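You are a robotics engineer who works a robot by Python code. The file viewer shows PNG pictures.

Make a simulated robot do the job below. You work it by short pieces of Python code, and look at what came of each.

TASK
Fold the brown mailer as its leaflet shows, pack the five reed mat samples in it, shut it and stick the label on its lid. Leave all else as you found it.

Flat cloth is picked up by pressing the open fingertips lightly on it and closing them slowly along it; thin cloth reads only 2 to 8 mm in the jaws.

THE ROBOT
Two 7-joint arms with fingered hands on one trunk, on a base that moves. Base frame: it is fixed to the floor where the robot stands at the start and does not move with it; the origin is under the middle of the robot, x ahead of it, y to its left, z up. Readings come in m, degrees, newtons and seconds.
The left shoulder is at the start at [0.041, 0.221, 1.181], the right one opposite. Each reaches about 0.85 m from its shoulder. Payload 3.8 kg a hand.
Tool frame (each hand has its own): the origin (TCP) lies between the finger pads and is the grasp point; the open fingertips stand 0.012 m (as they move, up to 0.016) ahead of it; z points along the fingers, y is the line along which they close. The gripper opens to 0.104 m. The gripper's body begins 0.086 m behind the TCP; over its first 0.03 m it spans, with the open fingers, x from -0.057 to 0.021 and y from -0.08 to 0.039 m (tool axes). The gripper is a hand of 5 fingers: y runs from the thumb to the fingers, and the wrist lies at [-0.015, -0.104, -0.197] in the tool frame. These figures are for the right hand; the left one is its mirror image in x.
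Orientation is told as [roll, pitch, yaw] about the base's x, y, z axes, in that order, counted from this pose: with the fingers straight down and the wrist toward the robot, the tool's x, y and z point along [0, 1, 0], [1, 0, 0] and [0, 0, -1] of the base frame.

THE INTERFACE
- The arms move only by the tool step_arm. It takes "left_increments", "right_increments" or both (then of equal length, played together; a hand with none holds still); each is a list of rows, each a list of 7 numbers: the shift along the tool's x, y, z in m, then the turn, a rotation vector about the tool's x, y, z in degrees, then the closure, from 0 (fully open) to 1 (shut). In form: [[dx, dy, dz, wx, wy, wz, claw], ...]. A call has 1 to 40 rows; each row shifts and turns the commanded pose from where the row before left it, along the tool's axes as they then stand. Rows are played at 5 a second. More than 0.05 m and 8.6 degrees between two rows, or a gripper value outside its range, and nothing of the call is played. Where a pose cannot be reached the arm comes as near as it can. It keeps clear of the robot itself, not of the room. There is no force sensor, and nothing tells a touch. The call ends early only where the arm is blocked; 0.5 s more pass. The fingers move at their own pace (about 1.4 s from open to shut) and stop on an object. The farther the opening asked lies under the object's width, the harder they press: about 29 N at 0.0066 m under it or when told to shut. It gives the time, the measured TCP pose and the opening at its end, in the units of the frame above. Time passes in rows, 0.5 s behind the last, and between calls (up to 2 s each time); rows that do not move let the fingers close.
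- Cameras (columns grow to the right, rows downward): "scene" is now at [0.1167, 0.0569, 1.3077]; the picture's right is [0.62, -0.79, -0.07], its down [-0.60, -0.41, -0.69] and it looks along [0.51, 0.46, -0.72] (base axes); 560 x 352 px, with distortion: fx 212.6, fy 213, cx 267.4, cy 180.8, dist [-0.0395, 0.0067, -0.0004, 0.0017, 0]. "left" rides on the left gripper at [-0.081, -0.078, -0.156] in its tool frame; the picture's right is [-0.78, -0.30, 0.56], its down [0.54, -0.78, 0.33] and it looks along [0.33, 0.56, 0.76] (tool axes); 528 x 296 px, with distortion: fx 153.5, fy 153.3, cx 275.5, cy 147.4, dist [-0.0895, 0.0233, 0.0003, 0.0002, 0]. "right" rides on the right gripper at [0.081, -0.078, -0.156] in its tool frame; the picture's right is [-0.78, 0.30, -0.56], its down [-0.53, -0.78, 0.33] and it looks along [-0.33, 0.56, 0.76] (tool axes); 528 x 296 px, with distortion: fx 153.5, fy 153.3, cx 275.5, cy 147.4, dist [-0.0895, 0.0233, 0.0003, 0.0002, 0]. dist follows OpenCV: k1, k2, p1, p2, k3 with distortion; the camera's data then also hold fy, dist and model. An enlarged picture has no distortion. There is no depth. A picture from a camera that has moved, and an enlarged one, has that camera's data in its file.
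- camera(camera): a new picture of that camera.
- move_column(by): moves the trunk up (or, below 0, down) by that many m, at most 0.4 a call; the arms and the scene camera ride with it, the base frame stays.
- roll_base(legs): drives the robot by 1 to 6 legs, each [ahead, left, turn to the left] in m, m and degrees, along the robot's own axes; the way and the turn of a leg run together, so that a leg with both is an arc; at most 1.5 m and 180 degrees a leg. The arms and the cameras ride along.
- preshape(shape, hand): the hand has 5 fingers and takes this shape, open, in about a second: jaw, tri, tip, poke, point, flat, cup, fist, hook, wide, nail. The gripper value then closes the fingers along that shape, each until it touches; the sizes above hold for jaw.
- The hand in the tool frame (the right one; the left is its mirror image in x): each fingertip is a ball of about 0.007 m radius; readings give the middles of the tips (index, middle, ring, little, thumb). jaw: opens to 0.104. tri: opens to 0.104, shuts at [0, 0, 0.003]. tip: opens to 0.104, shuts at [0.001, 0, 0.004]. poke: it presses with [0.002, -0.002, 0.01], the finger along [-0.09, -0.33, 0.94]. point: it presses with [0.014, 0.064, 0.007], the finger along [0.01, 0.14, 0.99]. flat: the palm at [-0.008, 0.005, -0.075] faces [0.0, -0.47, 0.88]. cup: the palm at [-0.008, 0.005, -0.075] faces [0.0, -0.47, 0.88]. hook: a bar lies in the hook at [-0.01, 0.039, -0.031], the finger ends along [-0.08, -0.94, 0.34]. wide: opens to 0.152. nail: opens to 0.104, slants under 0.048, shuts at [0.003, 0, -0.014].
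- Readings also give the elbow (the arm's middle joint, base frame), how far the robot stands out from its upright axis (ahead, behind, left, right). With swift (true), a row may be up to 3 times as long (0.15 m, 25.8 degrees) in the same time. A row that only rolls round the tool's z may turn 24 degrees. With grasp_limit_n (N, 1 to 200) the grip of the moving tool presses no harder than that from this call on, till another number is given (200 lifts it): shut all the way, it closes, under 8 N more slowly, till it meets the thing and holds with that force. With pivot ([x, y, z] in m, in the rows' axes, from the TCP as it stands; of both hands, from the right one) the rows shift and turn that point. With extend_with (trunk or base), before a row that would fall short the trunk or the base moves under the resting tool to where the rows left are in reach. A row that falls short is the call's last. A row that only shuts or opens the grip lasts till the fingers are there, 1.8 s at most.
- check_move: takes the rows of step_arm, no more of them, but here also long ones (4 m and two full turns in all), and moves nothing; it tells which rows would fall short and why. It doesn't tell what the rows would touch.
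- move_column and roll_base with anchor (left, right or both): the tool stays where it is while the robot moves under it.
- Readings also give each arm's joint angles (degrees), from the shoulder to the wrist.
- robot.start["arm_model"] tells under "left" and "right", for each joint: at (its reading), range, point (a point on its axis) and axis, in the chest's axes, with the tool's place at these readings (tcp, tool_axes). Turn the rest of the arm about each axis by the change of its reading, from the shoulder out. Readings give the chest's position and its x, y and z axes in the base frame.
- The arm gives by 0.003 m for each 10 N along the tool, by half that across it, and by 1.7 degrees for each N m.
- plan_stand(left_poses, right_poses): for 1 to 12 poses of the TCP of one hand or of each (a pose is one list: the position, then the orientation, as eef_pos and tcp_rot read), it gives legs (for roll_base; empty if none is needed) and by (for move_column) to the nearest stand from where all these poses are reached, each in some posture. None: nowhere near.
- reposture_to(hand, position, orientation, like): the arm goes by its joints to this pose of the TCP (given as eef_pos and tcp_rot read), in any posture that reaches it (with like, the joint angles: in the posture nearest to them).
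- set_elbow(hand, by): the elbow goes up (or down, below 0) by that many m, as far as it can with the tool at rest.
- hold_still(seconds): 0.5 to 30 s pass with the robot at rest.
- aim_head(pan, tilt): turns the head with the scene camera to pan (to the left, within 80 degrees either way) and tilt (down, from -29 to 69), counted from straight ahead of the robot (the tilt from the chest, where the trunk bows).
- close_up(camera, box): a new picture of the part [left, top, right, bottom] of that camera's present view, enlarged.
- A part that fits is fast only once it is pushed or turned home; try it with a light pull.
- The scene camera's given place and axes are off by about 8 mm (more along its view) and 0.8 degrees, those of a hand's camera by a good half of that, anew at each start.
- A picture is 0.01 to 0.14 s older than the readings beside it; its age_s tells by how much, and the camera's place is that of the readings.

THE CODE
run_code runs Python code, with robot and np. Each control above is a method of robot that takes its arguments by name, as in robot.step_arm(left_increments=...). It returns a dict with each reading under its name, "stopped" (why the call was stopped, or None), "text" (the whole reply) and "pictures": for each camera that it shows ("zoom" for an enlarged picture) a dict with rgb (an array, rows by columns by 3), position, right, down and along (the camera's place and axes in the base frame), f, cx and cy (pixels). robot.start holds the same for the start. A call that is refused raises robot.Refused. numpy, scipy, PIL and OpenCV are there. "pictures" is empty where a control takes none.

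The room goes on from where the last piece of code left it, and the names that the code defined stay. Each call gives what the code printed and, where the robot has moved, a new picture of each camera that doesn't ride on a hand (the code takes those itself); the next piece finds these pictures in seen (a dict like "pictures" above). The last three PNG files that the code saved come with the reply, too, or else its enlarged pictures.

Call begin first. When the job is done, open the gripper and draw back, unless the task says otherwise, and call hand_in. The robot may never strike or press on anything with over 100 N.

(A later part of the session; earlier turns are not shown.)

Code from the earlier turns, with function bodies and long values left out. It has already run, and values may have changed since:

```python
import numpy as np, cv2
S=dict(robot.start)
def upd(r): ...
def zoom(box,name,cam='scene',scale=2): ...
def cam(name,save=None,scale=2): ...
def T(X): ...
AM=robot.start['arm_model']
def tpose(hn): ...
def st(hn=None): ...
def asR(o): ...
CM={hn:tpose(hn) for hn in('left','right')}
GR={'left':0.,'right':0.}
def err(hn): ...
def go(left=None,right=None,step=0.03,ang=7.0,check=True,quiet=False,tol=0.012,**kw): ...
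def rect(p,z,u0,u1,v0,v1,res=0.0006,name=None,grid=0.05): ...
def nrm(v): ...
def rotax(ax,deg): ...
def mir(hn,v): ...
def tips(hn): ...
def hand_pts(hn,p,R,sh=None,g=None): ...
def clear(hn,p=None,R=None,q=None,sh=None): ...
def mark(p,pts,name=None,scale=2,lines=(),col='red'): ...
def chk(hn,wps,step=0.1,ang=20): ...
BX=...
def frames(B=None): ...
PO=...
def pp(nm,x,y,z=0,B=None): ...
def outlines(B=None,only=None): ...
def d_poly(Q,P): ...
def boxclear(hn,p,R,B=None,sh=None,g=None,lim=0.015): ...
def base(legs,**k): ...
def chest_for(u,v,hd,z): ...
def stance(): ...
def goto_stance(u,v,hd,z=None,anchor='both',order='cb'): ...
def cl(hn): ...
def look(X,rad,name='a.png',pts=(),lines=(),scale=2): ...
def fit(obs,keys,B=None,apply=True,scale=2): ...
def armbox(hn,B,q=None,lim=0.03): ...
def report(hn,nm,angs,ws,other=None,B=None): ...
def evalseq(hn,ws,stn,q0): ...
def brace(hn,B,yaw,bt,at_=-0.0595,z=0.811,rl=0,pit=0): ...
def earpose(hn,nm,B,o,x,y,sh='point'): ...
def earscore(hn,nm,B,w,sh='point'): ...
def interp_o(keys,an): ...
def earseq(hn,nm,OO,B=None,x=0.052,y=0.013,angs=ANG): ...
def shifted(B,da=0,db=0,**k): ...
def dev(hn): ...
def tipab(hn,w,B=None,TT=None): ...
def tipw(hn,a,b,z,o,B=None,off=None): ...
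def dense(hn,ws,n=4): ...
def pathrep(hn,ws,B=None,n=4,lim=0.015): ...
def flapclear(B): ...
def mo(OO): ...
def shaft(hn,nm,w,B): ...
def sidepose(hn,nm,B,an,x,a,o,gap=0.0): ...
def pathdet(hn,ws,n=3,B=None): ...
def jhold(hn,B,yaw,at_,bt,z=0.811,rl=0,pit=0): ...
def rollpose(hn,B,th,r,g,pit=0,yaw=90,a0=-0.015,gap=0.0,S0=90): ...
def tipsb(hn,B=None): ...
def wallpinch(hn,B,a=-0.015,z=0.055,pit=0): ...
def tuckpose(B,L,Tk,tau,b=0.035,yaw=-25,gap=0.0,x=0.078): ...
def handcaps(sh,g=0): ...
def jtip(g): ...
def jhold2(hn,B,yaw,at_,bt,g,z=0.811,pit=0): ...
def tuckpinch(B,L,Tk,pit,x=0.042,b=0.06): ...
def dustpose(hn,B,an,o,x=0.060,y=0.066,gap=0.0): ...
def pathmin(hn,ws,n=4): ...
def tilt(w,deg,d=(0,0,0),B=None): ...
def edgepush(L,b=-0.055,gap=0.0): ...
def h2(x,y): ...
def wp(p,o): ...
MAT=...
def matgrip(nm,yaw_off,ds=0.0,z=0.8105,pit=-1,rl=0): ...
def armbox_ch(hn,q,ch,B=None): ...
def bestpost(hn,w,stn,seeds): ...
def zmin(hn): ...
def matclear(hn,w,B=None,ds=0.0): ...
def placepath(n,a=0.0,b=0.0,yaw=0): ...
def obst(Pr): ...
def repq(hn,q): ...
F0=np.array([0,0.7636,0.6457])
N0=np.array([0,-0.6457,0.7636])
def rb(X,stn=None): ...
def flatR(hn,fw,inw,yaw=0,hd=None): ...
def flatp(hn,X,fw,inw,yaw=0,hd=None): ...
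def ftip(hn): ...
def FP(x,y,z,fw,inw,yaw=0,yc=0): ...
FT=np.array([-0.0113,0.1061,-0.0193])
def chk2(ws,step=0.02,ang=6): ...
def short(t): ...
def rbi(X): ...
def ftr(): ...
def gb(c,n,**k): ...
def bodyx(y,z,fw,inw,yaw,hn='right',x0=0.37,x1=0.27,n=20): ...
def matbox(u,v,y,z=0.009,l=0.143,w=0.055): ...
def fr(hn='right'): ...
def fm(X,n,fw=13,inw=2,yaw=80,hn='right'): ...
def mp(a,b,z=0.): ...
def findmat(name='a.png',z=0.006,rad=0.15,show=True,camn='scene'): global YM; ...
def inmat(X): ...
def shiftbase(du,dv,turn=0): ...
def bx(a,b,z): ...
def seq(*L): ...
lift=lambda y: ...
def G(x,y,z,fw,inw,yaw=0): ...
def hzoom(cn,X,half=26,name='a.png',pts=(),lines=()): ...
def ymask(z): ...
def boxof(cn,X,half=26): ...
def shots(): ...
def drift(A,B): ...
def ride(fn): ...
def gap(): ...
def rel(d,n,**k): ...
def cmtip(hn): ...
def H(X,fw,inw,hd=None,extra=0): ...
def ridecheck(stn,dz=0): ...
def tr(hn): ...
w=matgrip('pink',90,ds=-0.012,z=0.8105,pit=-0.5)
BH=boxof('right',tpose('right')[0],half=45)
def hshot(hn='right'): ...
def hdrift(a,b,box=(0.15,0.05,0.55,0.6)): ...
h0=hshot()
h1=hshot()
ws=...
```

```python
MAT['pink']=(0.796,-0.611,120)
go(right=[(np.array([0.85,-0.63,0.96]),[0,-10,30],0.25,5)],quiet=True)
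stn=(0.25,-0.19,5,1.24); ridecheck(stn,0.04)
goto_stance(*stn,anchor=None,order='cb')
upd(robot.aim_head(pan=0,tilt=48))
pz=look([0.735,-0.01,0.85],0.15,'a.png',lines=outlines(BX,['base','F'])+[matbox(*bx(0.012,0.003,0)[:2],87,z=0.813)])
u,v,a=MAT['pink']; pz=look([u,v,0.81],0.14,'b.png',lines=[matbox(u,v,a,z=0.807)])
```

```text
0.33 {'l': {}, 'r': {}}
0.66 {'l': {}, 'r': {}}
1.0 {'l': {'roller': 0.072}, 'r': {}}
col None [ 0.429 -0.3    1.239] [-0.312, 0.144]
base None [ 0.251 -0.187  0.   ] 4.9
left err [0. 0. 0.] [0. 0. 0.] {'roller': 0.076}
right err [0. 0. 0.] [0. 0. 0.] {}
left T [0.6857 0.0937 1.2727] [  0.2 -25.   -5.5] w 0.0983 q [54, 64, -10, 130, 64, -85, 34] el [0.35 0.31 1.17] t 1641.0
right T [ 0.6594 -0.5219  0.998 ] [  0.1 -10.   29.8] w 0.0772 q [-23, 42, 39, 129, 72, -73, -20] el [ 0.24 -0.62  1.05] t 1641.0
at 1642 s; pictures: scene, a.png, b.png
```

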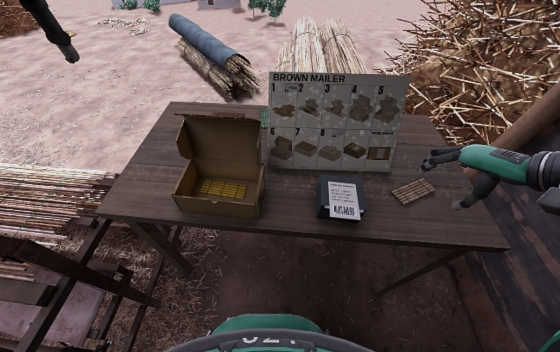

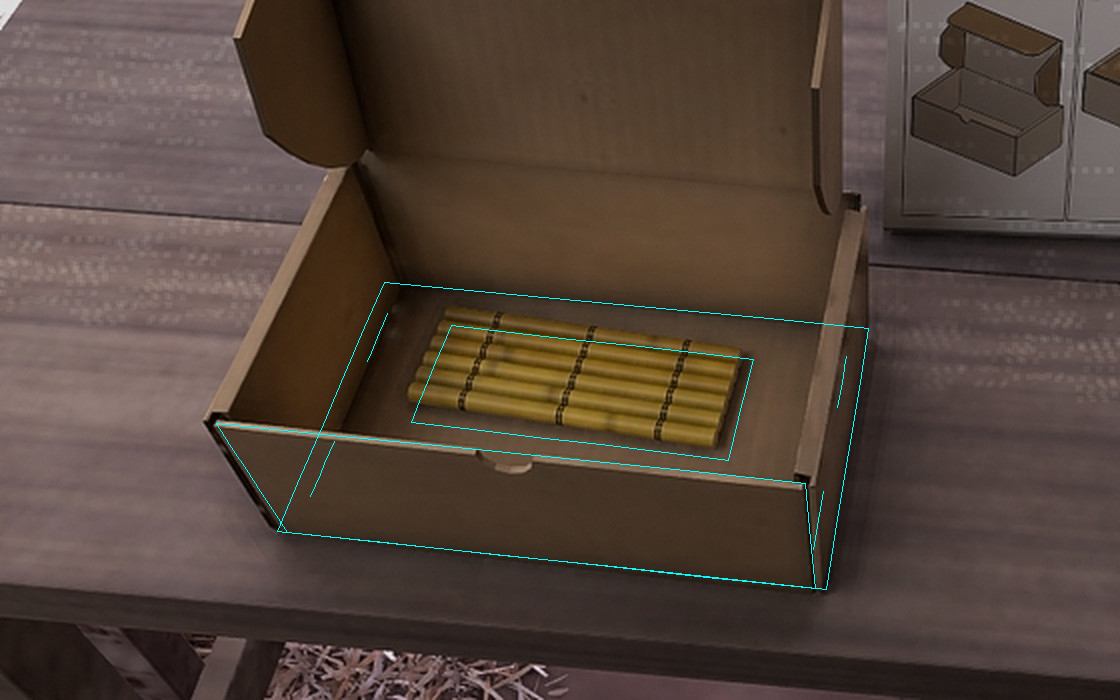

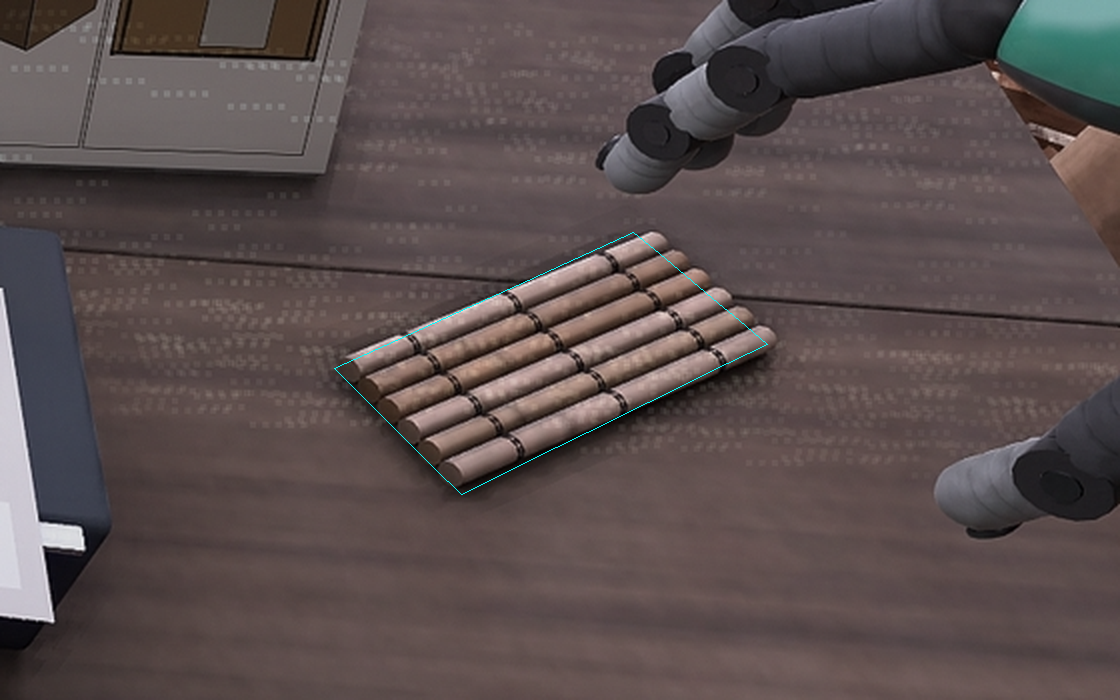

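```python
MAT['pink']=(0.797,-0.613,120)
g0=matgrip('pink',-90,ds=0.002,z=0.8105,pit=-0.5)
def inpath(n,a=0.010,b=0.004,g=1):
    y=BX['yaw']; zt=0.0125+n*0.0093
    return [(pp('base',-0.048,b,0.122),asR([0,-17,y+3]),g,5),(pp('base',-0.016,b,0.112),asR([0,-10,y]),g,3),(pp('base',a-0.006,b,max(0.072,zt+0.02)),asR([0,-4,y]),g,3),(pp('base',a,b,zt+0.0015),asR([0,-1,y]),g,4)]
carry_=[(g0[0]+[0,0,0.02],g0[1],1,2),(np.array([0.75,-0.55,0.93]),asR([0,-8,25]),1,5),(np.array([0.685,-0.36,0.945]),asR([0,-15,15]),1,6),(np.array([0.672,-0.16,0.935]),asR([0,-19,8]),1,6)]+inpath(1)
def rep(hn,start,ws,g=0.52):
    cm,gr=CM[hn],GR[hn]; CM[hn]=start; GR[hn]=g
    try:
        pathrep(hn,ws,BX); best={}
        for i,w in enumerate(dense(hn,ws,4)):
            for k,v in matclear(hn,w,BX).items():
                if k not in best or v<best[k][0]: best[k]=(v,(i+1)/4)
        print('  mat',best)
    finally: CM[hn]=cm; GR[hn]=gr
rep('right',g0,carry_)
print(chk('right',[(g0[0]+[0,0,0.03],g0[1],0.3,2),(*g0,0.3,1)]+[(w[0],w[1],w[2],3) for w in carry_]))
w=carry_[-1]; print(boxclear('right',w[0],w[1],BX,'jaw',0.36))
```

```text
right {'leaflet': (42, 0.25), 'table': (3, 0.25), 'legs': (38, 0.25), 'disp': (36, 2.75), 'F': (13, 5.25), 'base': (10, 8.0)} q [29, -21, -41, 65, -28, -75, 54] emax 0.0003
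  mat {'F': (16, 5.25)}
every row is in reach
{'base': (10, (0, -41, 2)), 'B': (11, (-11, 40, 3))}
at 1642 s; pictures: scene
```

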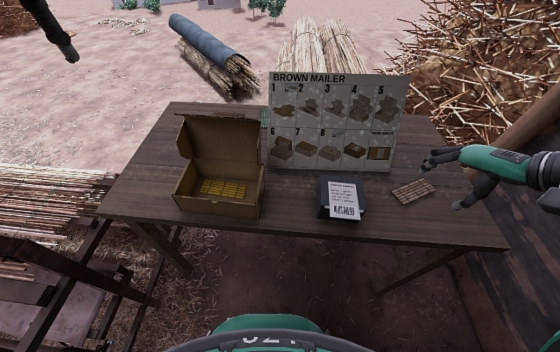

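```python
def grab(hn,g0,pre=(0,0,0.06),lim=6,g=0.28):
    go(**{hn:[(g0[0]+pre,g0[1],g,None),(g0[0]+[0,0,0.015],g0[1],g,4),(g0[0]+[0,0,0.003],g0[1],g,3)]},quiet=True,grasp_limit_n=200); tr(hn)
    e=err(hn)[0]
    go(**{hn:[(g0[0]-[0,0,0.0005],g0[1],g,2)]},quiet=True); tr(hn)
    go(**{hn:[(g0[0],g0[1],1,1),(g0[0],g0[1],1,3)]},quiet=True,grasp_limit_n=lim); tr(hn)
grab('right',g0)
go(right=carry_[:1],quiet=True); tr('right'); print(S['right_fingertips'])
h0=hshot(); mark(h0,[],'a.png')
```

```text
r tcp [ 793.8 -608.6  815.6] err [-2.2  2.7  2.1] [-0.1 -0.3  0.3] w 0.0741 tipz [812.  812.2 816.9 830.1 812.1] tz [0.0041, 0.004, -0.0007, -0.0138, 0.003]
  r tcp [ 794.4 -608.4  811.9] err [-1.6  2.8  1.9] [-0.2 -0.3  0.3] w 0.0741 tipz [808.3 808.5 813.3 826.5 808.4] tz [0.0041, 0.004, -0.0007, -0.0138, 0.003]
  r tcp [ 795.3 -610.1  812.8] err [-0.7  1.1  2.3] [-0.2 -0.3  0.3] w 0.049 tipz [809.9 808.7 813.1 825.6 809.5] tz [0.0033, 0.0045, 0.0002, -0.0122, 0.0029]
  r tcp [ 793.3 -608.6  831. ] err [-2.7  2.7  0.5] [-0.2 -0.2  0.2] w 0.049 tipz [828.  826.9 830.9 843.5 827.8] tz [0.0033, 0.0045, 0.0005, -0.012, 0.0029]
[[0.006, 0.0322, 0.0033], [-0.0116, 0.0317, 0.0045], [-0.0278, 0.0283, 0.0005], [-0.0426, 0.028, -0.012], [-0.0003, -0.0327, 0.0029]]
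at 1649 s; pictures: scene, a.png
```

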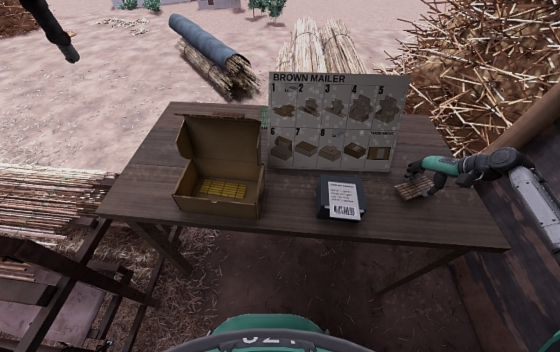

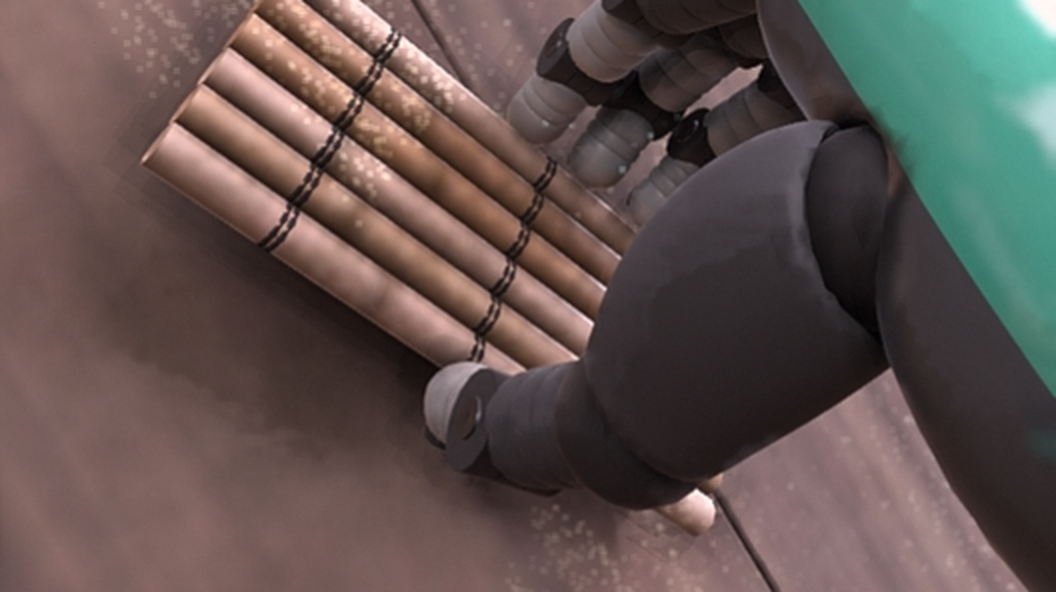

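```python
go(right=carry_[1:],quiet=True); tr('right'); st('right')
pz=look([0.735,-0.01,0.85],0.15,'a.png',lines=outlines(BX,['base','F']))
h0=hshot(); mark(h0,[],'b.png')
```

```text
r tcp [734.5  -4.  832.5] err [-4.5  3.4  5.2] [ 0.4 -0.4  0.3] w 0.0002 tipz [827.3 828.6 831.1 844.4 828.5] tz [0.0053, 0.004, 0.0013, -0.0121, 0.0037]
right T [ 0.7345 -0.004   0.8325] [ 0.4 -1.4 -1.4] w 0.0002 q [51, -7, -73, 67, 6, -80, 77] el [ 0.51 -0.32  1.05] t 1656.0
at 1656 s; pictures: scene, a.png, b.png
```

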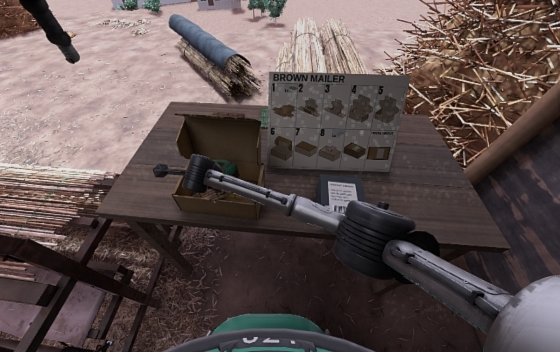

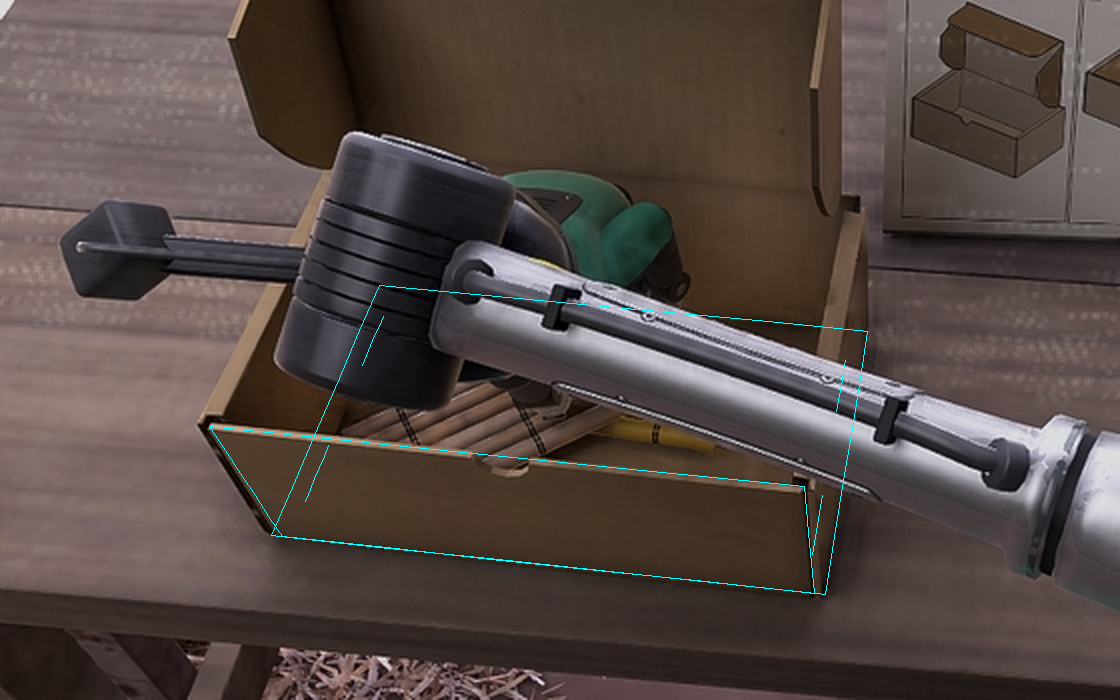

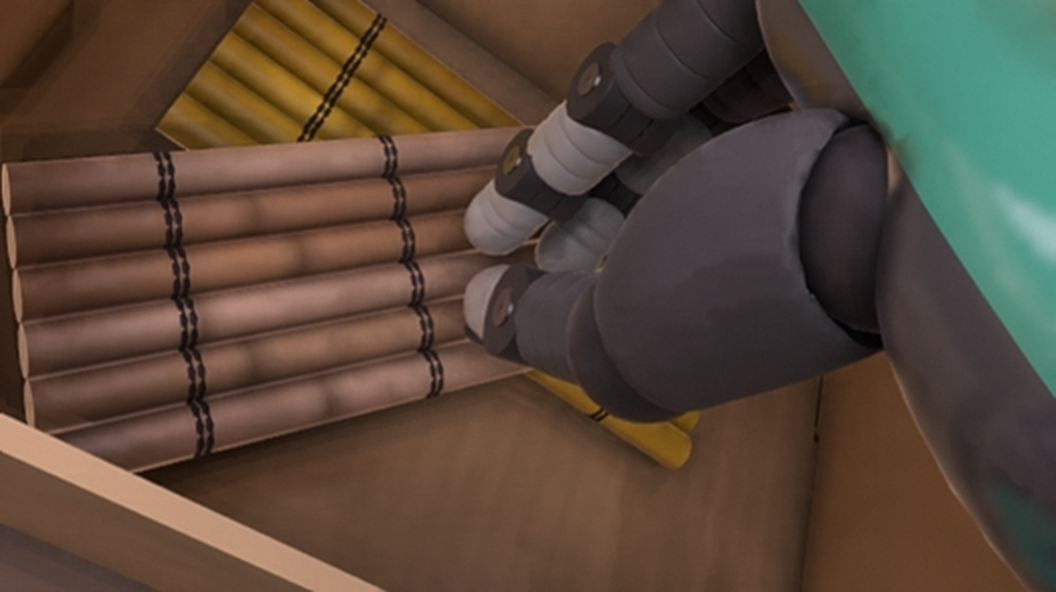

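```python
ip=inpath(1)
go(right=[(ip[2][0],ip[2][1],1,3),(ip[1][0],ip[1][1],1,3),(ip[0][0],ip[0][1],1,3),(np.array([0.60,-0.2,1.0]),asR([0,-19,8]),0.3,8)],quiet=True,grasp_limit_n=200); st('right')
pz=look([0.735,-0.01,0.85],0.15,'a.png',lines=outlines(BX,['base','F']))
rect(pz,0.82,0.64,0.82,-0.14,0.12,res=0.0003,name='b.png',grid=0.02)
```

```text
Traceback (most recent call last):
  File "code310", line 2, in <module>
    go(right=[(ip[2][0],ip[2][1],1,3),(ip[1][0],ip[1][1],1,3),(ip[0][0],ip[0][1],1,3),(np.array([0.60,-0.2,1.0]),asR([0,-19,8]),0.3,8)],quiet=True,grasp_limit_n=200); st('right')
    ~~^^^^^^^^^^^^^^^^^^^^^^^^^^^^^^^^^^^^^^^^^^^^^^^^^^^^^^^^^^^^^^^^^^^^^^^^^^^^^^^^^^^^^^^^^^^^^^^^^^^^^^^^^^^^^^^^^^^^^^^^^^^^^^^^^^^^^^^^^^^^^^^^^^^^^^^^^^^^^^^
  File "code12", line 24, in go
    raise Short('CHECK (chunk %d): '%i+t)
Short: CHECK (chunk 0): right hand would fall short: row 17 (row 17: joint 4 at its end (1 is at the shoulder); short by 0.014 m and 0.0 degrees; the last pose is in reach with the trunk moved by 0.05 m; with extend_with the robot looks for a place from which the rows are in reach)
right fingertips at the last pose, as now bent (base frame): [[0.628, 0.07, 0.997], [0.638, 0.057, 0.999], [0.646, 0.041, 1.001], [0.651, 0.027, 1.014], [0.618, 0.056, 0.993]]
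at 1656 s; pictures: scene
```

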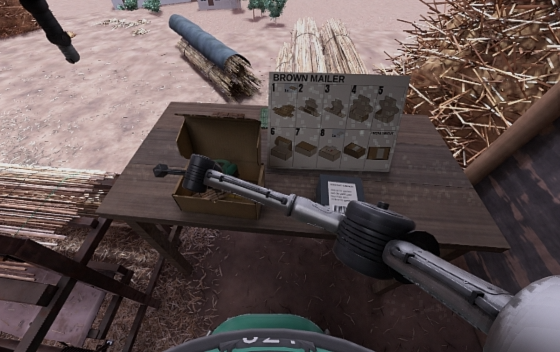

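```python
go(right=[(ip[2][0],ip[2][1],1,3),(ip[1][0],ip[1][1],1,3),(ip[0][0],ip[0][1],1,3),(np.array([0.675,-0.16,0.95]),asR([0,-17,8]),1,6),(np.array([0.70,-0.36,0.99]),asR([0,-12,15]),0.3,6)],quiet=True,grasp_limit_n=200); st('right')
pz=look([0.735,-0.01,0.85],0.15,'a.png',lines=outlines(BX,['base','F']))
rect(pz,0.82,0.64,0.82,-0.14,0.12,res=0.0003,name='b.png',grid=0.02)
```

```text
right T [ 0.6989 -0.3569  0.9904] [  0.1 -12.1  15.1] w 0.0726 q [70, 82, -82, 139, 33, -54, 65] el [ 0.39 -0.68  1.21] t 1660.9
at 1661 s; pictures: scene, a.png, b.png
```

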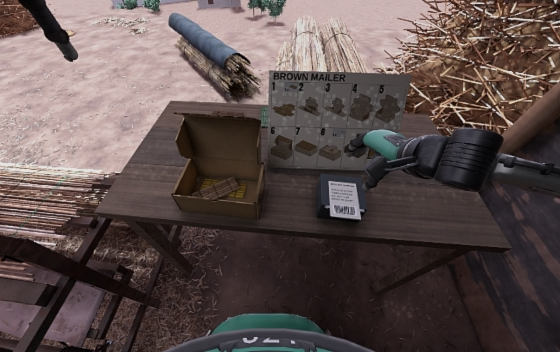

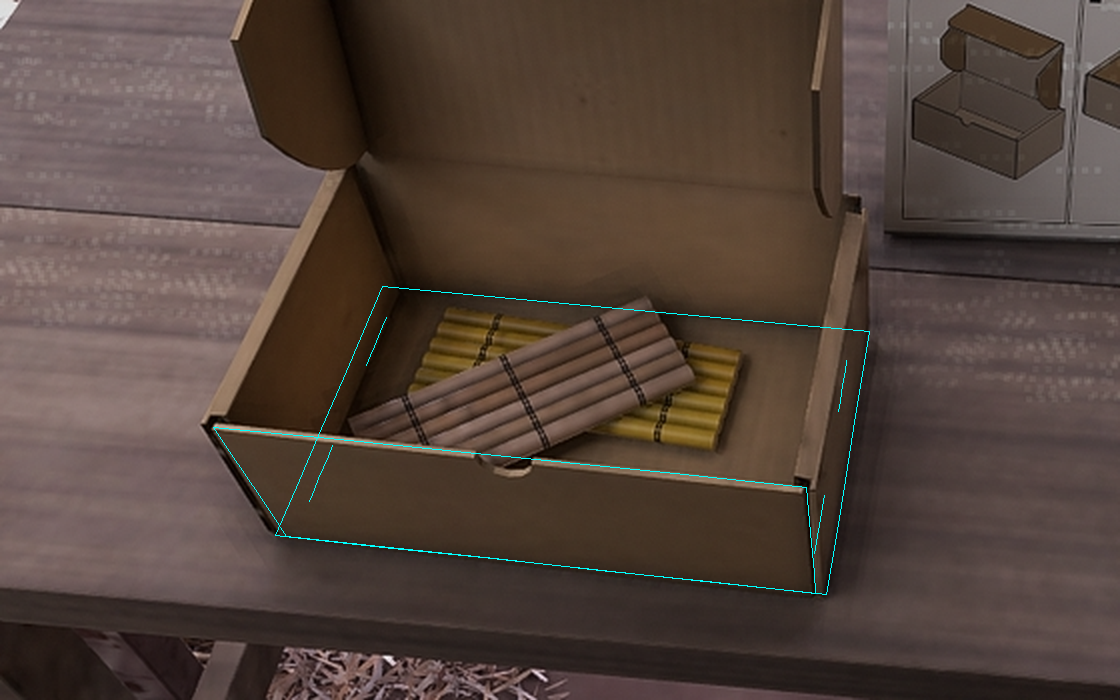

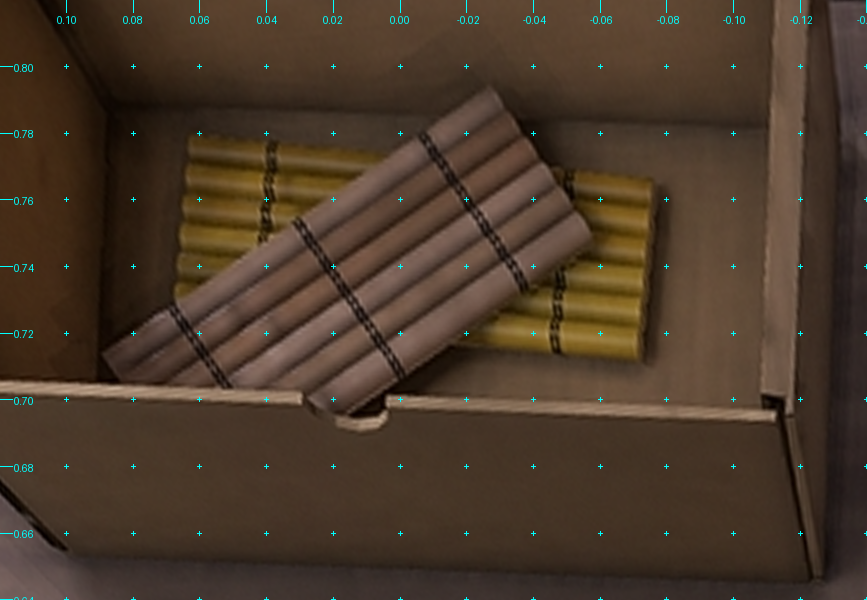

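```python
MAT['pink']=(0.731,0.015,124.6)
for ds in(0,0.01,0.02):
  for pit in(-0.5,-5):
    g0=matgrip('pink',-90,ds=ds,z=0.8255,pit=pit)
    print(ds,pit,boxclear('right',*g0,BX,'jaw',0.30),boxclear('right',g0[0]+[-0.01,0,0.05],g0[1],BX,'jaw',0.30))
g0=matgrip('pink',-90,ds=0.008,z=0.8255,pit=-1)
ws=[(np.array([0.675,-0.16,0.95]),asR([0,-17,8]),0.3,6),(pp('base',-0.048,0.02,0.125),asR([0,-17,10]),0.3,6),(g0[0]+[-0.02,0,0.08],asR([0,-8,30]),0.3,5),(g0[0]+[-0.003,0,0.03],g0[1],0.3,4),(*g0,0.3,4)]
pathrep('right',ws,BX); print(chk('right',ws))
```

```text
0 -0.5 {'base': (9, (0, -44, 2)), 'L': (5, (-44, 40, -57)), 'B': (-1, (-44, 43, -13))} {'L': (11, (-44, 43, -13)), 'B': (11, (-44, 43, -13))}
0 -5 {'base': (5, (0, -44, 2)), 'L': (8, (-44, 40, -57)), 'B': (0, (-44, 43, -13))} {'L': (13, (-44, 43, -13)), 'B': (13, (-44, 43, -13))}
0.01 -0.5 {'base': (9, (0, -44, 2)), 'L': (11, (-44, 40, -57)), 'B': (5, (-44, 43, -13))} {'F': (12, (0, -44, 2))}
0.01 -5 {'base': (5, (0, -44, 2)), 'L': (14, (-44, 40, -57)), 'B': (6, (-44, 43, -13))} {'F': (12, (0, -44, 2))}
0.02 -0.5 {'base': (9, (0, -44, 2)), 'F': (14, (0, -44, 2)), 'B': (11, (-44, 43, -13))} {'F': (6, (0, -44, 2))}
0.02 -5 {'base': (5, (0, -44, 2)), 'F': (15, (0, -44, 2)), 'B': (12, (-44, 43, -13))} {'F': (6, (0, -44, 2))}
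right {'DR': (4, 1.5), 'F': (3, 2.75), 'L': (9, 4.0), 'B': (4, 5.0), 'table': (12, 5.0), 'base': (8, 5.0)} q [64, 1, -90, 70, 31, -54, 55] emax 0.0002
every row is in reach
at 1661 s; pictures: scene
```

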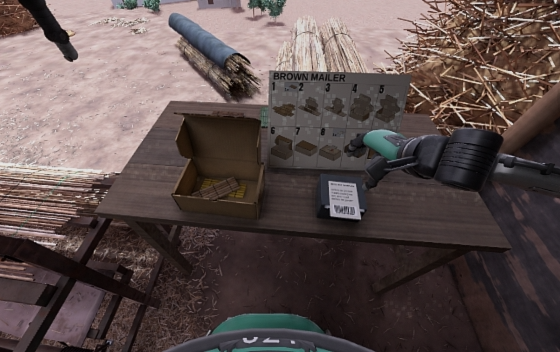

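```python
g0=matgrip('pink',-98,ds=0.012,z=0.8255,pit=-1)
ws=[(np.array([0.665,-0.16,0.955]),asR([0,-17,8]),0.32,6),(pp('base',-0.055,0.0,0.135),asR([0,-17,8]),0.32,6),(pp('base',-0.022,0.03,0.115),asR([0,-10,16]),0.32,4),(g0[0]+[-0.004,0,0.06],asR([0,-5,24]),0.3,4),(g0[0]+[0,0,0.025],g0[1],0.28,3),(g0[0]+[0,0,0.008],g0[1],0.28,3)]
GR['right']=0.3; pathrep('right',ws+[(*g0,0.28,2)],BX)
go(right=ws,quiet=True); tr('right')
h0=hshot(); mark(h0,[],'a.png')
```

```text
right {'DR': (13, 1.5), 'F': (7, 3.5), 'L': (11, 5.0), 'B': (9, 5.0), 'table': (12, 7.0), 'base': (8, 7.0)} q [62, -2, -88, 69, 26, -60, 63] emax 0.0002
  r tcp [721.6  25.4 835.8] err [-2.6  0.5  2.3] [-0.1  0.   0.2] w 0.0737 tipz [832.5 832.  836.7 849.8 831.9] tz [0.004, 0.0045, -0.0001, -0.0132, 0.0032]
at 1666 s; pictures: scene, a.png
```

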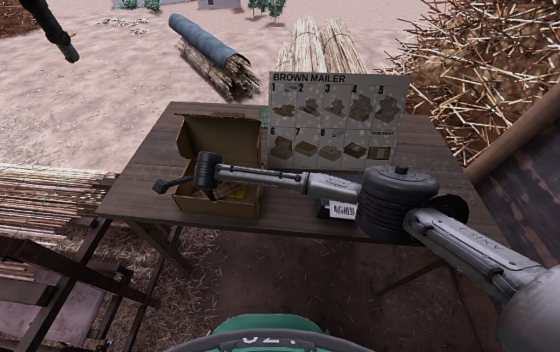

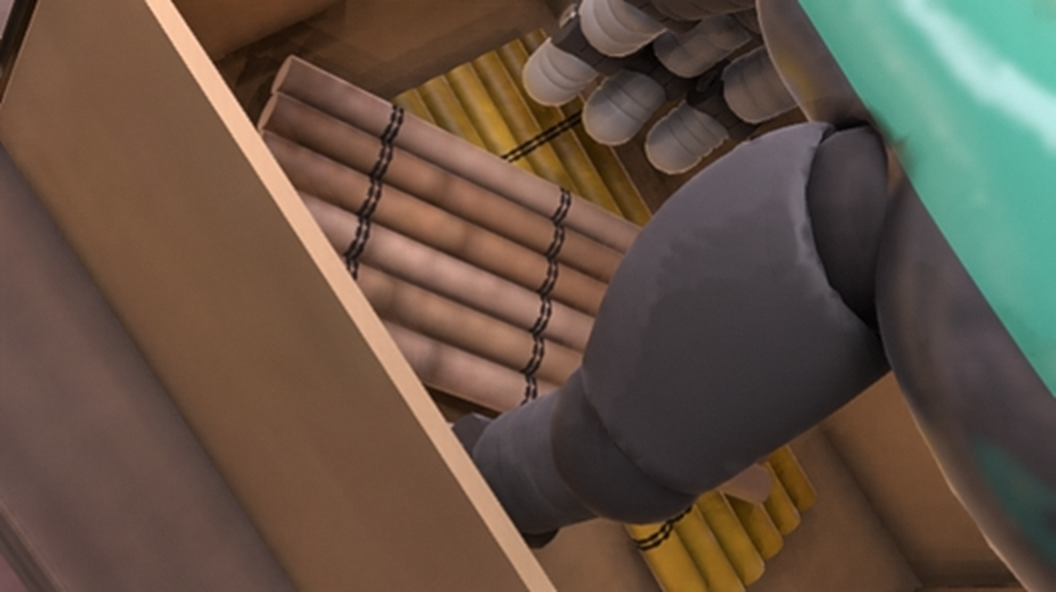

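```python
p=g0[0]+[0.002,0,-0.001]
go(right=[(p,g0[1],0.28,3)],quiet=True); tr('right')
go(right=[(p,g0[1],1,1),(p,g0[1],1,3)],quiet=True,grasp_limit_n=6); tr('right')
y=BX['yaw']; q=bx(0.020,0.015,p[2]+0.002)
go(right=[(p+[0,0,0.003],g0[1],1,1),(q+[0,0,0.001],[0,-1,y],1,7),(q,[0,-1,y],1,1)],quiet=True); tr('right')
go(right=[(q,[0,-1,y],0.40,1),(q,[0,-1,y],0.40,2),(q+[-0.006,0,0.045],[0,-3,y],0.40,4)],quiet=True); tr('right')
h0=hshot(); mark(h0,[],'b.png')
ip=inpath(1)
go(right=[(ip[1][0],ip[1][1],0.45,3),(ip[0][0]+[-0.005,0,0.01],ip[0][1],0.5,3),(np.array([0.668,-0.16,0.955]),asR([0,-17,8]),0.5,6),(np.array([0.70,-0.38,1.0]),asR([0,-12,15]),0.3,6)],quiet=True,grasp_limit_n=200); st('right')
pz=look([0.735,-0.01,0.85],0.15,'a.png',lines=outlines(BX,['base','F']))
```

```text
r tcp [723.7  26.4 826.6] err [-2.5  1.5  2.1] [-0.1 -0.   0.2] w 0.0737 tipz [823.4 822.9 827.5 840.6 822.6] tz [0.004, 0.0045, -0.0001, -0.0132, 0.0032]
  r tcp [723.9  26.7 826.4] err [-2.3  1.8  1.9] [-0.1 -0.   0.2] w 0.0503 tipz [822.3 823.3 826.9 838.9 822.7] tz [0.0046, 0.0037, 0.0001, -0.0117, 0.0031]
  r tcp [747.8   6.4 830.2] err [-1.5  3.1  3.7] [ 0.2 -0.5  0.2] w 0.0471 tipz [827.7 827.3 831.5 842.9 827.5] tz [0.0032, 0.0037, -0.0006, -0.0117, 0.0019]
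  r tcp [740.2   5.7 871.8] err [-3.   2.4  0.3] [-0.  -0.2  0.1] w 0.0622 tipz [869.3 869.4 873.8 886.3 867.2] tz [0.0046, 0.0046, 0.0001, -0.0122, 0.0024]
right T [ 0.6993 -0.3761  0.9986] [  0.  -12.2  15.2] w 0.0728 q [75, 86, -85, 139, 37, -50, 62] el [ 0.37 -0.69  1.22] t 1678.6
at 1679 s; pictures: scene, b.png, a.png
```

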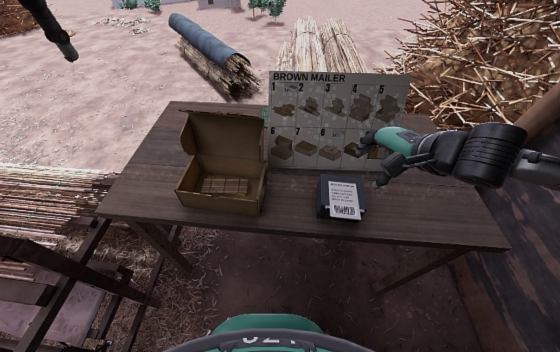

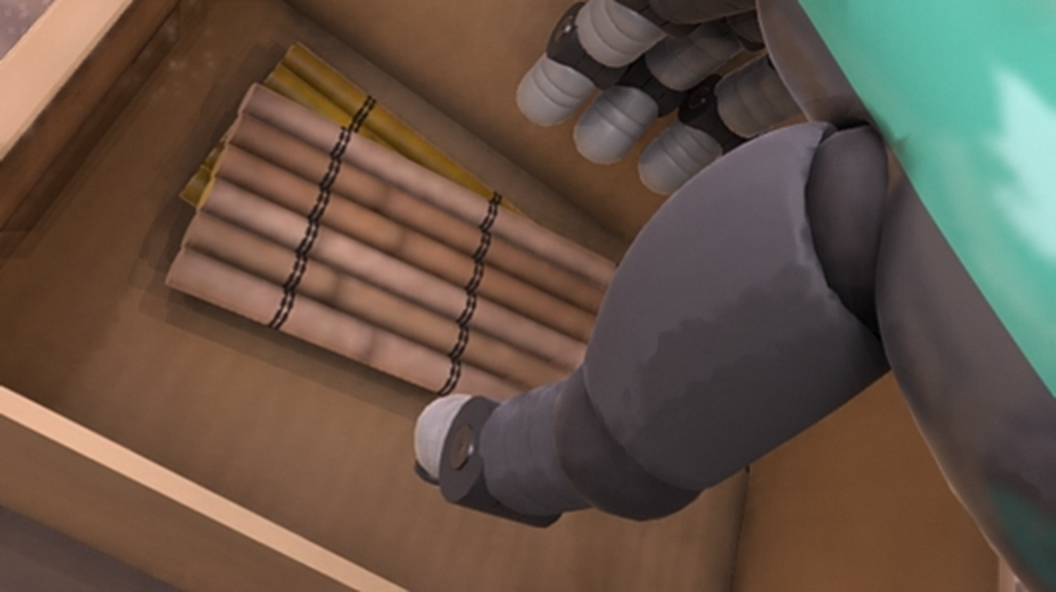

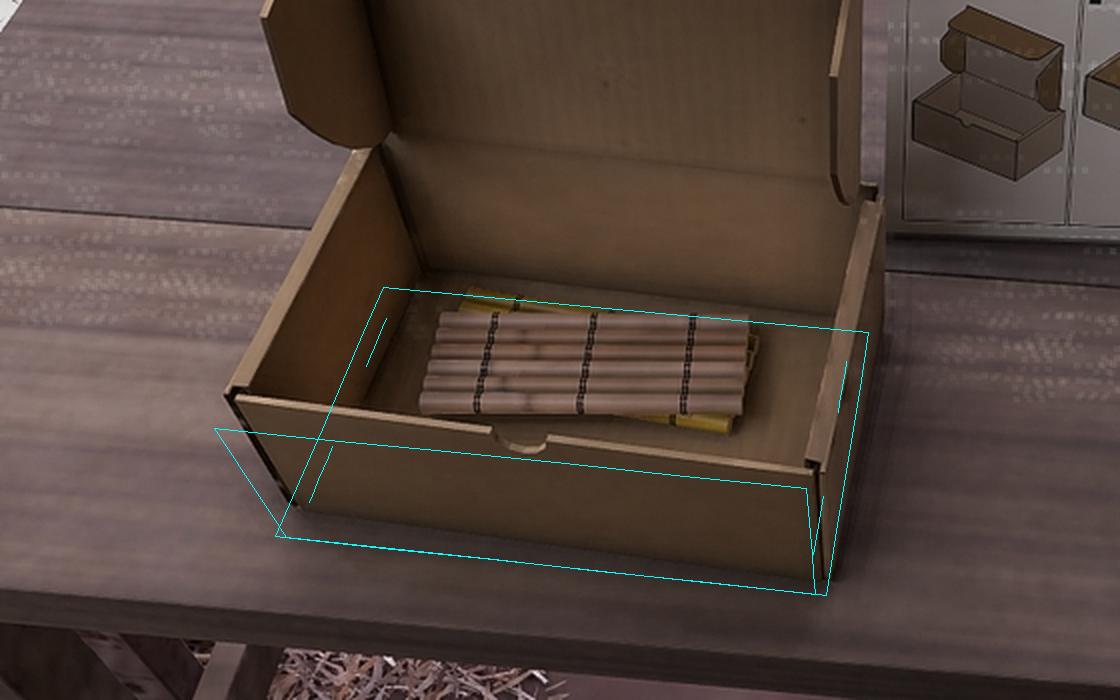

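```python
Ff=frames(BX)['F']; sg=1 if (Ff@[0.0845,0.1134,0,1])[1]>0 else -1
fit([(pz,'F',0.0845,sg*0.1134,238,394),(pz,'F',0.0845,-sg*0.1134,809,467),(pz,'F',0,sg*0.1134,306,508),(pz,'F',0,-sg*0.1134,823,580)],['u','v','yaw'])
pz=look([0.76,-0.02,0.92],0.21,'a.png',lines=outlines(BX,['base','F','L','Tk','DL','DR']))
upd(robot.aim_head(pan=10,tilt=35))
p=cam('scene'); mark(p,[],'b.png',lines=[matbox(*MAT[k],z=0.809) for k in('brown','green','red')])
```

```text
{'u': 0.7408, 'v': -0.0157, 'yaw': -3.7838} rms px 2.7
at 1680 s; pictures: scene, a.png, b.png
```

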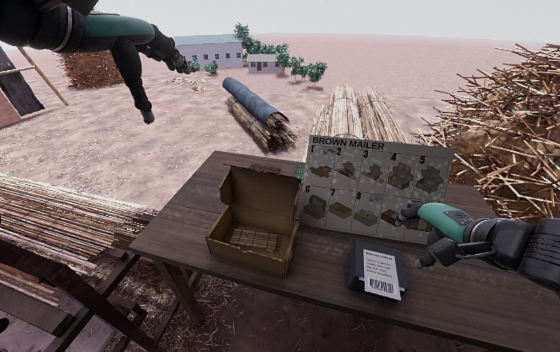

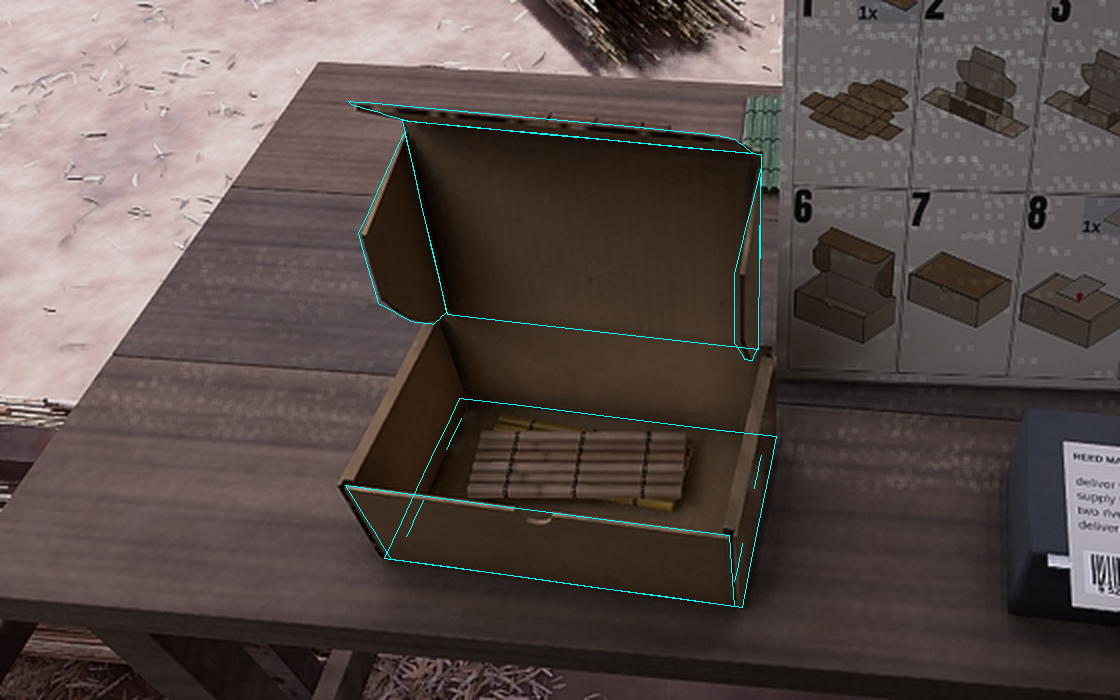

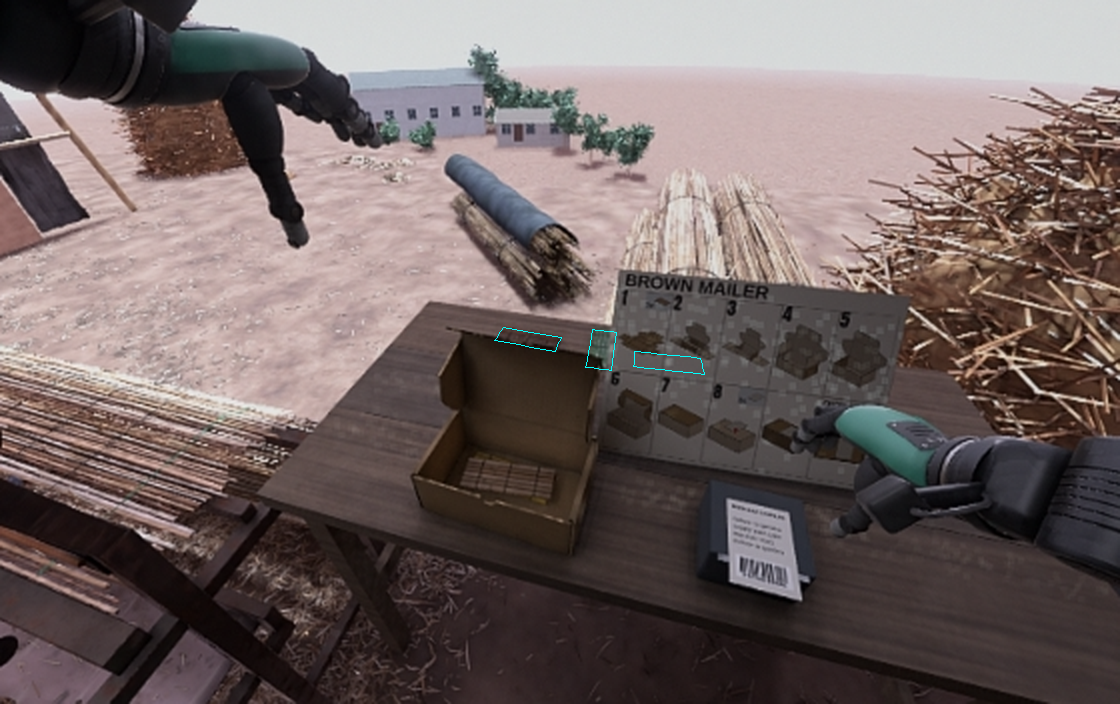

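```python
def flatdir(hn,X,az,el,roll=0):
    """finger points to azimuth az, el from straight down; palm faces down/back, rolled about the finger"""
    Rz=rotax([0,0,1],az); M=rotax([0,1,0],-el); f=Rz@M@[0,0,-1.]; n=Rz@M@rotax([0,0,1],roll)@[-1.,0,0]
    R=np.c_[f,n,np.cross(f,n)]@np.c_[F0,N0,np.cross(F0,N0)].T
    return (np.array(X,float)-R@mir(hn,FT),R)
def swivel(hn,w,stn,n=12):
    """best arm clearance over elbow swivel, geometric model"""
    c,C=chest_for(*stn); sh=T(c+C@np.array(AM[hn]['point'][1])); wr=w[0]+w[1]@mir(hn,[-0.015,-0.104,-0.197])
    d=np.linalg.norm(wr-sh)
    if d>0.612 or d<0.24: return None
    a,b=0.2945,0.3285; e=(wr-sh)/d; x=(a*a-b*b+d*d)/(2*d); r=np.sqrt(a*a-x*x); up=nrm(np.array([0,0,1.])-e*e[2]); out=np.cross(up,e)*(1 if hn=='left' else -1)
    F=frames(BX); best=None
    for ang in(20,50,80,110,140):
        el=sh+e*x+r*(np.cos(np.radians(ang))*up+np.sin(np.radians(ang))*out); P=[]
        for p0,p1,rr in[(sh,el,0.06),(el,el+(wr-el)*0.33,0.05),(el+(wr-el)*0.33,wr,0.033),(wr,wr,0.052),(el,el,0.07)]:
            for t in np.linspace(0,1,6): P.append([*(p0+(p1-p0)*t),rr])
        P=np.array(P); o=obst(P); o['box']=min((d_poly((P[:,:3]-F[k][:3,3])@F[k][:3,:3],PO[k])-P[:,3]).min() for k in('L','Tk','DL'))
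        k=min(o,key=o.get)
        if best is None or o[k]>best[0]: best=(round(float(o[k]),3),k,ang,round(d,3))
    return best
def handok(hn,w,sh,g=0):
    o=obst(hand_pts(hn,*w,sh,g)); return round(float(o['leaflet']),3)
STN=[(u,v,h_,z) for h_,u in((-20,0.44),(-35,0.42),(-50,0.41)) for v in(-0.10,-0.03,0.04) for z in(1.18,1.25,1.32)]
res=[]
for az in(-50,-65,-80,-95):
    for el in(30,45,60):
        w=flatdir('left',[1.123,-0.195,0.8165],az,el); hk=handok('left',w,'flat')
        if hk<0.02: continue
        for s in STN:
            b=swivel('left',w,s)
            if b: res.append((min(b[0],hk),hk,b,az,el,s))
for r in sorted(res,reverse=True)[:14]: print(r)
```

```text
(0.038, 0.038, (0.091, 'box', 20, np.float64(0.6)), -95, 45, (0.41, -0.1, -50, 1.25))
(0.038, 0.038, (0.08, 'box', 20, np.float64(0.607)), -95, 45, (0.41, -0.03, -50, 1.25))
(0.038, 0.038, (0.068, 'box', 20, np.float64(0.583)), -95, 45, (0.41, 0.04, -50, 1.18))
(0.038, 0.038, (0.068, 'box', 20, np.float64(0.563)), -95, 45, (0.41, -0.1, -50, 1.18))
(0.038, 0.038, (0.066, 'box', 20, np.float64(0.569)), -95, 45, (0.41, -0.03, -50, 1.18))
(0.038, 0.038, (0.054, 'box', 20, np.float64(0.59)), -95, 45, (0.42, -0.1, -35, 1.18))
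(0.038, 0.038, (0.048, 'box', 20, np.float64(0.601)), -95, 45, (0.42, -0.03, -35, 1.18))
(0.037, 0.037, (0.09, 'leaflet', 50, np.float64(0.598)), -95, 30, (0.41, -0.03, -50, 1.25))
(0.037, 0.037, (0.087, 'leaflet', 50, np.float64(0.584)), -95, 30, (0.41, -0.1, -50, 1.25))
(0.037, 0.037, (0.082, 'box', 20, np.float64(0.564)), -95, 30, (0.41, -0.03, -50, 1.18))
(0.037, 0.037, (0.081, 'leaflet', 20, np.float64(0.551)), -95, 30, (0.41, -0.1, -50, 1.18))
(0.037, 0.037, (0.074, 'box', 20, np.float64(0.585)), -95, 30, (0.41, 0.04, -50, 1.18))
(0.037, 0.037, (0.072, 'box', 20, np.float64(0.583)), -95, 30, (0.42, -0.1, -35, 1.18))
(0.037, 0.037, (0.06, 'box', 20, np.float64(0.601)), -95, 30, (0.42, -0.03, -35, 1.18))
at 1680 s; pictures: none, as the robot has not moved
```

```python
STN=[(u,v,h_,z) for h_,u in((-50,0.41),(-65,0.41)) for v in(-0.16,-0.10,-0.03,0.04) for z in(1.18,1.22,1.26)]
res=[]
for az in(-75,-85,-95,-105):
    for el in(30,40,50):
        w=flatdir('left',[1.135,-0.332,0.8095],az,el); hk=handok('left',w,'flat')
        if hk<0.02: continue
        for s in STN:
            b=swivel('left',w,s)
            if b: res.append((min(b[0],hk),hk,b,az,el,s))
for r in sorted(res,reverse=True)[:8]: print(r)
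for nm,yo in(('green',-90),('brown',-90)):
    w=matgrip(nm,yo); print(nm,handok('left',w,'jaw',0.28))
    for s in[(0.41,-0.10,-50,1.18),(0.41,-0.10,-50,1.22),(0.41,-0.03,-50,1.22),(0.41,-0.03,-50,1.18),(0.41,-0.03,-65,1.22)]: print('  ',s,swivel('left',w,s))
```

```text
(0.032, 0.032, (0.036, 'leaflet', 20, np.float64(0.587)), -105, 30, (0.41, -0.16, -65, 1.22))
(0.032, 0.032, (0.036, 'leaflet', 20, np.float64(0.57)), -105, 30, (0.41, -0.16, -65, 1.18))
(0.032, 0.032, (0.032, 'leaflet', 20, np.float64(0.605)), -105, 30, (0.41, -0.16, -65, 1.26))
(0.027, 0.027, (0.039, 'leaflet', 50, np.float64(0.603)), -95, 50, (0.41, -0.03, -65, 1.22))
(0.027, 0.027, (0.039, 'box', 50, np.float64(0.568)), -95, 50, (0.41, -0.1, -65, 1.18))
(0.027, 0.027, (0.033, 'box', 50, np.float64(0.582)), -95, 50, (0.41, -0.03, -65, 1.18))
(0.027, 0.027, (0.032, 'box', 20, np.float64(0.603)), -95, 50, (0.41, 0.04, -65, 1.18))
(0.027, 0.027, (0.031, 'leaflet', 50, np.float64(0.589)), -95, 50, (0.41, -0.1, -65, 1.22))
green 0.079
   (0.41, -0.1, -50, 1.18) (0.062, 'box', 20, np.float64(0.571))
   (0.41, -0.1, -50, 1.22) (0.076, 'box', 20, np.float64(0.591))
   (0.41, -0.03, -50, 1.22) (0.072, 'box', 20, np.float64(0.597))
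   (0.41, -0.03, -50, 1.18) (0.06, 'box', 20, np.float64(0.576))
   (0.41, -0.03, -65, 1.22) (0.091, 'box', 20, np.float64(0.569))
brown 0.113
   (0.41, -0.1, -50, 1.18) (0.104, 'box', 20, np.float64(0.463))
   (0.41, -0.1, -50, 1.22) (0.121, 'box', 20, np.float64(0.485))
   (0.41, -0.03, -50, 1.22) (0.125, 'box', 20, np.float64(0.481))
   (0.41, -0.03, -50, 1.18) (0.109, 'box', 20, np.float64(0.457))
   (0.41, -0.03, -65, 1.22) (0.124, 'box', 20, np.float64(0.461))
at 1680 s; pictures: none, as the robot has not moved
```

```python
go(right=[(np.array([0.69,-0.44,1.06]),asR([0,-15,20]),0.3,4)],quiet=True)
ridecheck((0.25,-0.19,-50),0)
base([[0,0,-55]])
stn=(0.405,-0.07,-50,1.21); ridecheck(stn,-0.03)
goto_stance(*stn,anchor=None,order='bc'); print(S['stands out'])
upd(robot.aim_head(pan=55,tilt=32))
p=cam('scene'); mark(p,[],'b.png',lines=[matbox(*MAT[k],z=0.809) for k in('brown','green','red')]+outlines(BX,['F','L','Tk']))
```

```text
0.33 {'l': {}, 'r': {}}
0.66 {'l': {}, 'r': {}}
1.0 {'l': {'box': 0.051}, 'r': {}}
base None [ 0.25  -0.188  0.   ] -49.9
0.33 {'l': {'box': 0.02}, 'r': {}}
0.66 {'l': {'box': 0.017}, 'r': {}}
1.0 {'l': {'box': 0.036}, 'r': {}}
base stopped in leg 1: the robot was blocked (the scanner: something stands in the base's way); the commanded pose is now the measured one [ 0.394 -0.075  0.   ] -50.1
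Traceback (most recent call last):
  File "code319", line 5, in <module>
    goto_stance(*stn,anchor=None,order='bc'); print(S['stands out'])
    ~~~~~~~~~~~^^^^^^^^^^^^^^^^^^^^^^^^^^^^^
  File "code54", line 16, in goto_stance
    if r['stopped']: raise Short(r['stopped'])
                     ^^^^^^^^^^^^^^^^^^^^^^^^^
Short: stopped in leg 1: the robot was blocked (the scanner: something stands in the base's way); the commanded pose is now the measured one
at 1690 s; pictures: scene
```

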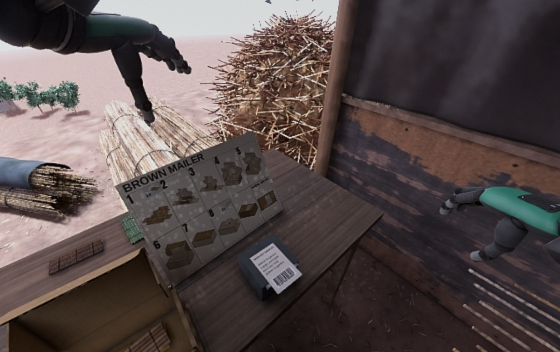

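```python
st(); print(stance(),armbox('left',BX,lim=0.1),clear('left')[2])
upd(robot.aim_head(pan=55,tilt=38))
p=cam('scene'); mark(p,[],'b.png',lines=[matbox(*MAT[k],z=0.809) for k in('brown','green','red')]+outlines(BX,['F','L','Tk','base']))
```

```text
left T [ 0.8765 -0.2712  1.2729] [  0.1 -25.  -60.6] w 0.0983 q [54, 64, -10, 130, 64, -85, 34] el [0.86 0.12 1.18] t 1689.8
right T [ 0.4424 -0.581   1.0612] [ -0.3 -15.1 -34.9] w 0.0728 q [78, 103, -78, 140, 61, -39, 36] el [-0.   -0.4   1.25] t 1689.8
(np.float64(0.39436199589823606), np.float64(-0.07531258985826807), -50.1, 1.238) {'L': 83, 'Tk': 60, 'DL': 90} {'roller': np.float64(0.352), 'post': np.float64(0.361), 'frame': np.float64(0.499), 'leaflet': np.float64(0.21), 'disp': np.float64(0.362), 'wall': np.float64(0.65), 'table': np.float64(0.302), 'trestle': np.float64(0.687), 'legs': np.float64(0.348)}
at 1691 s; pictures: scene, b.png
```

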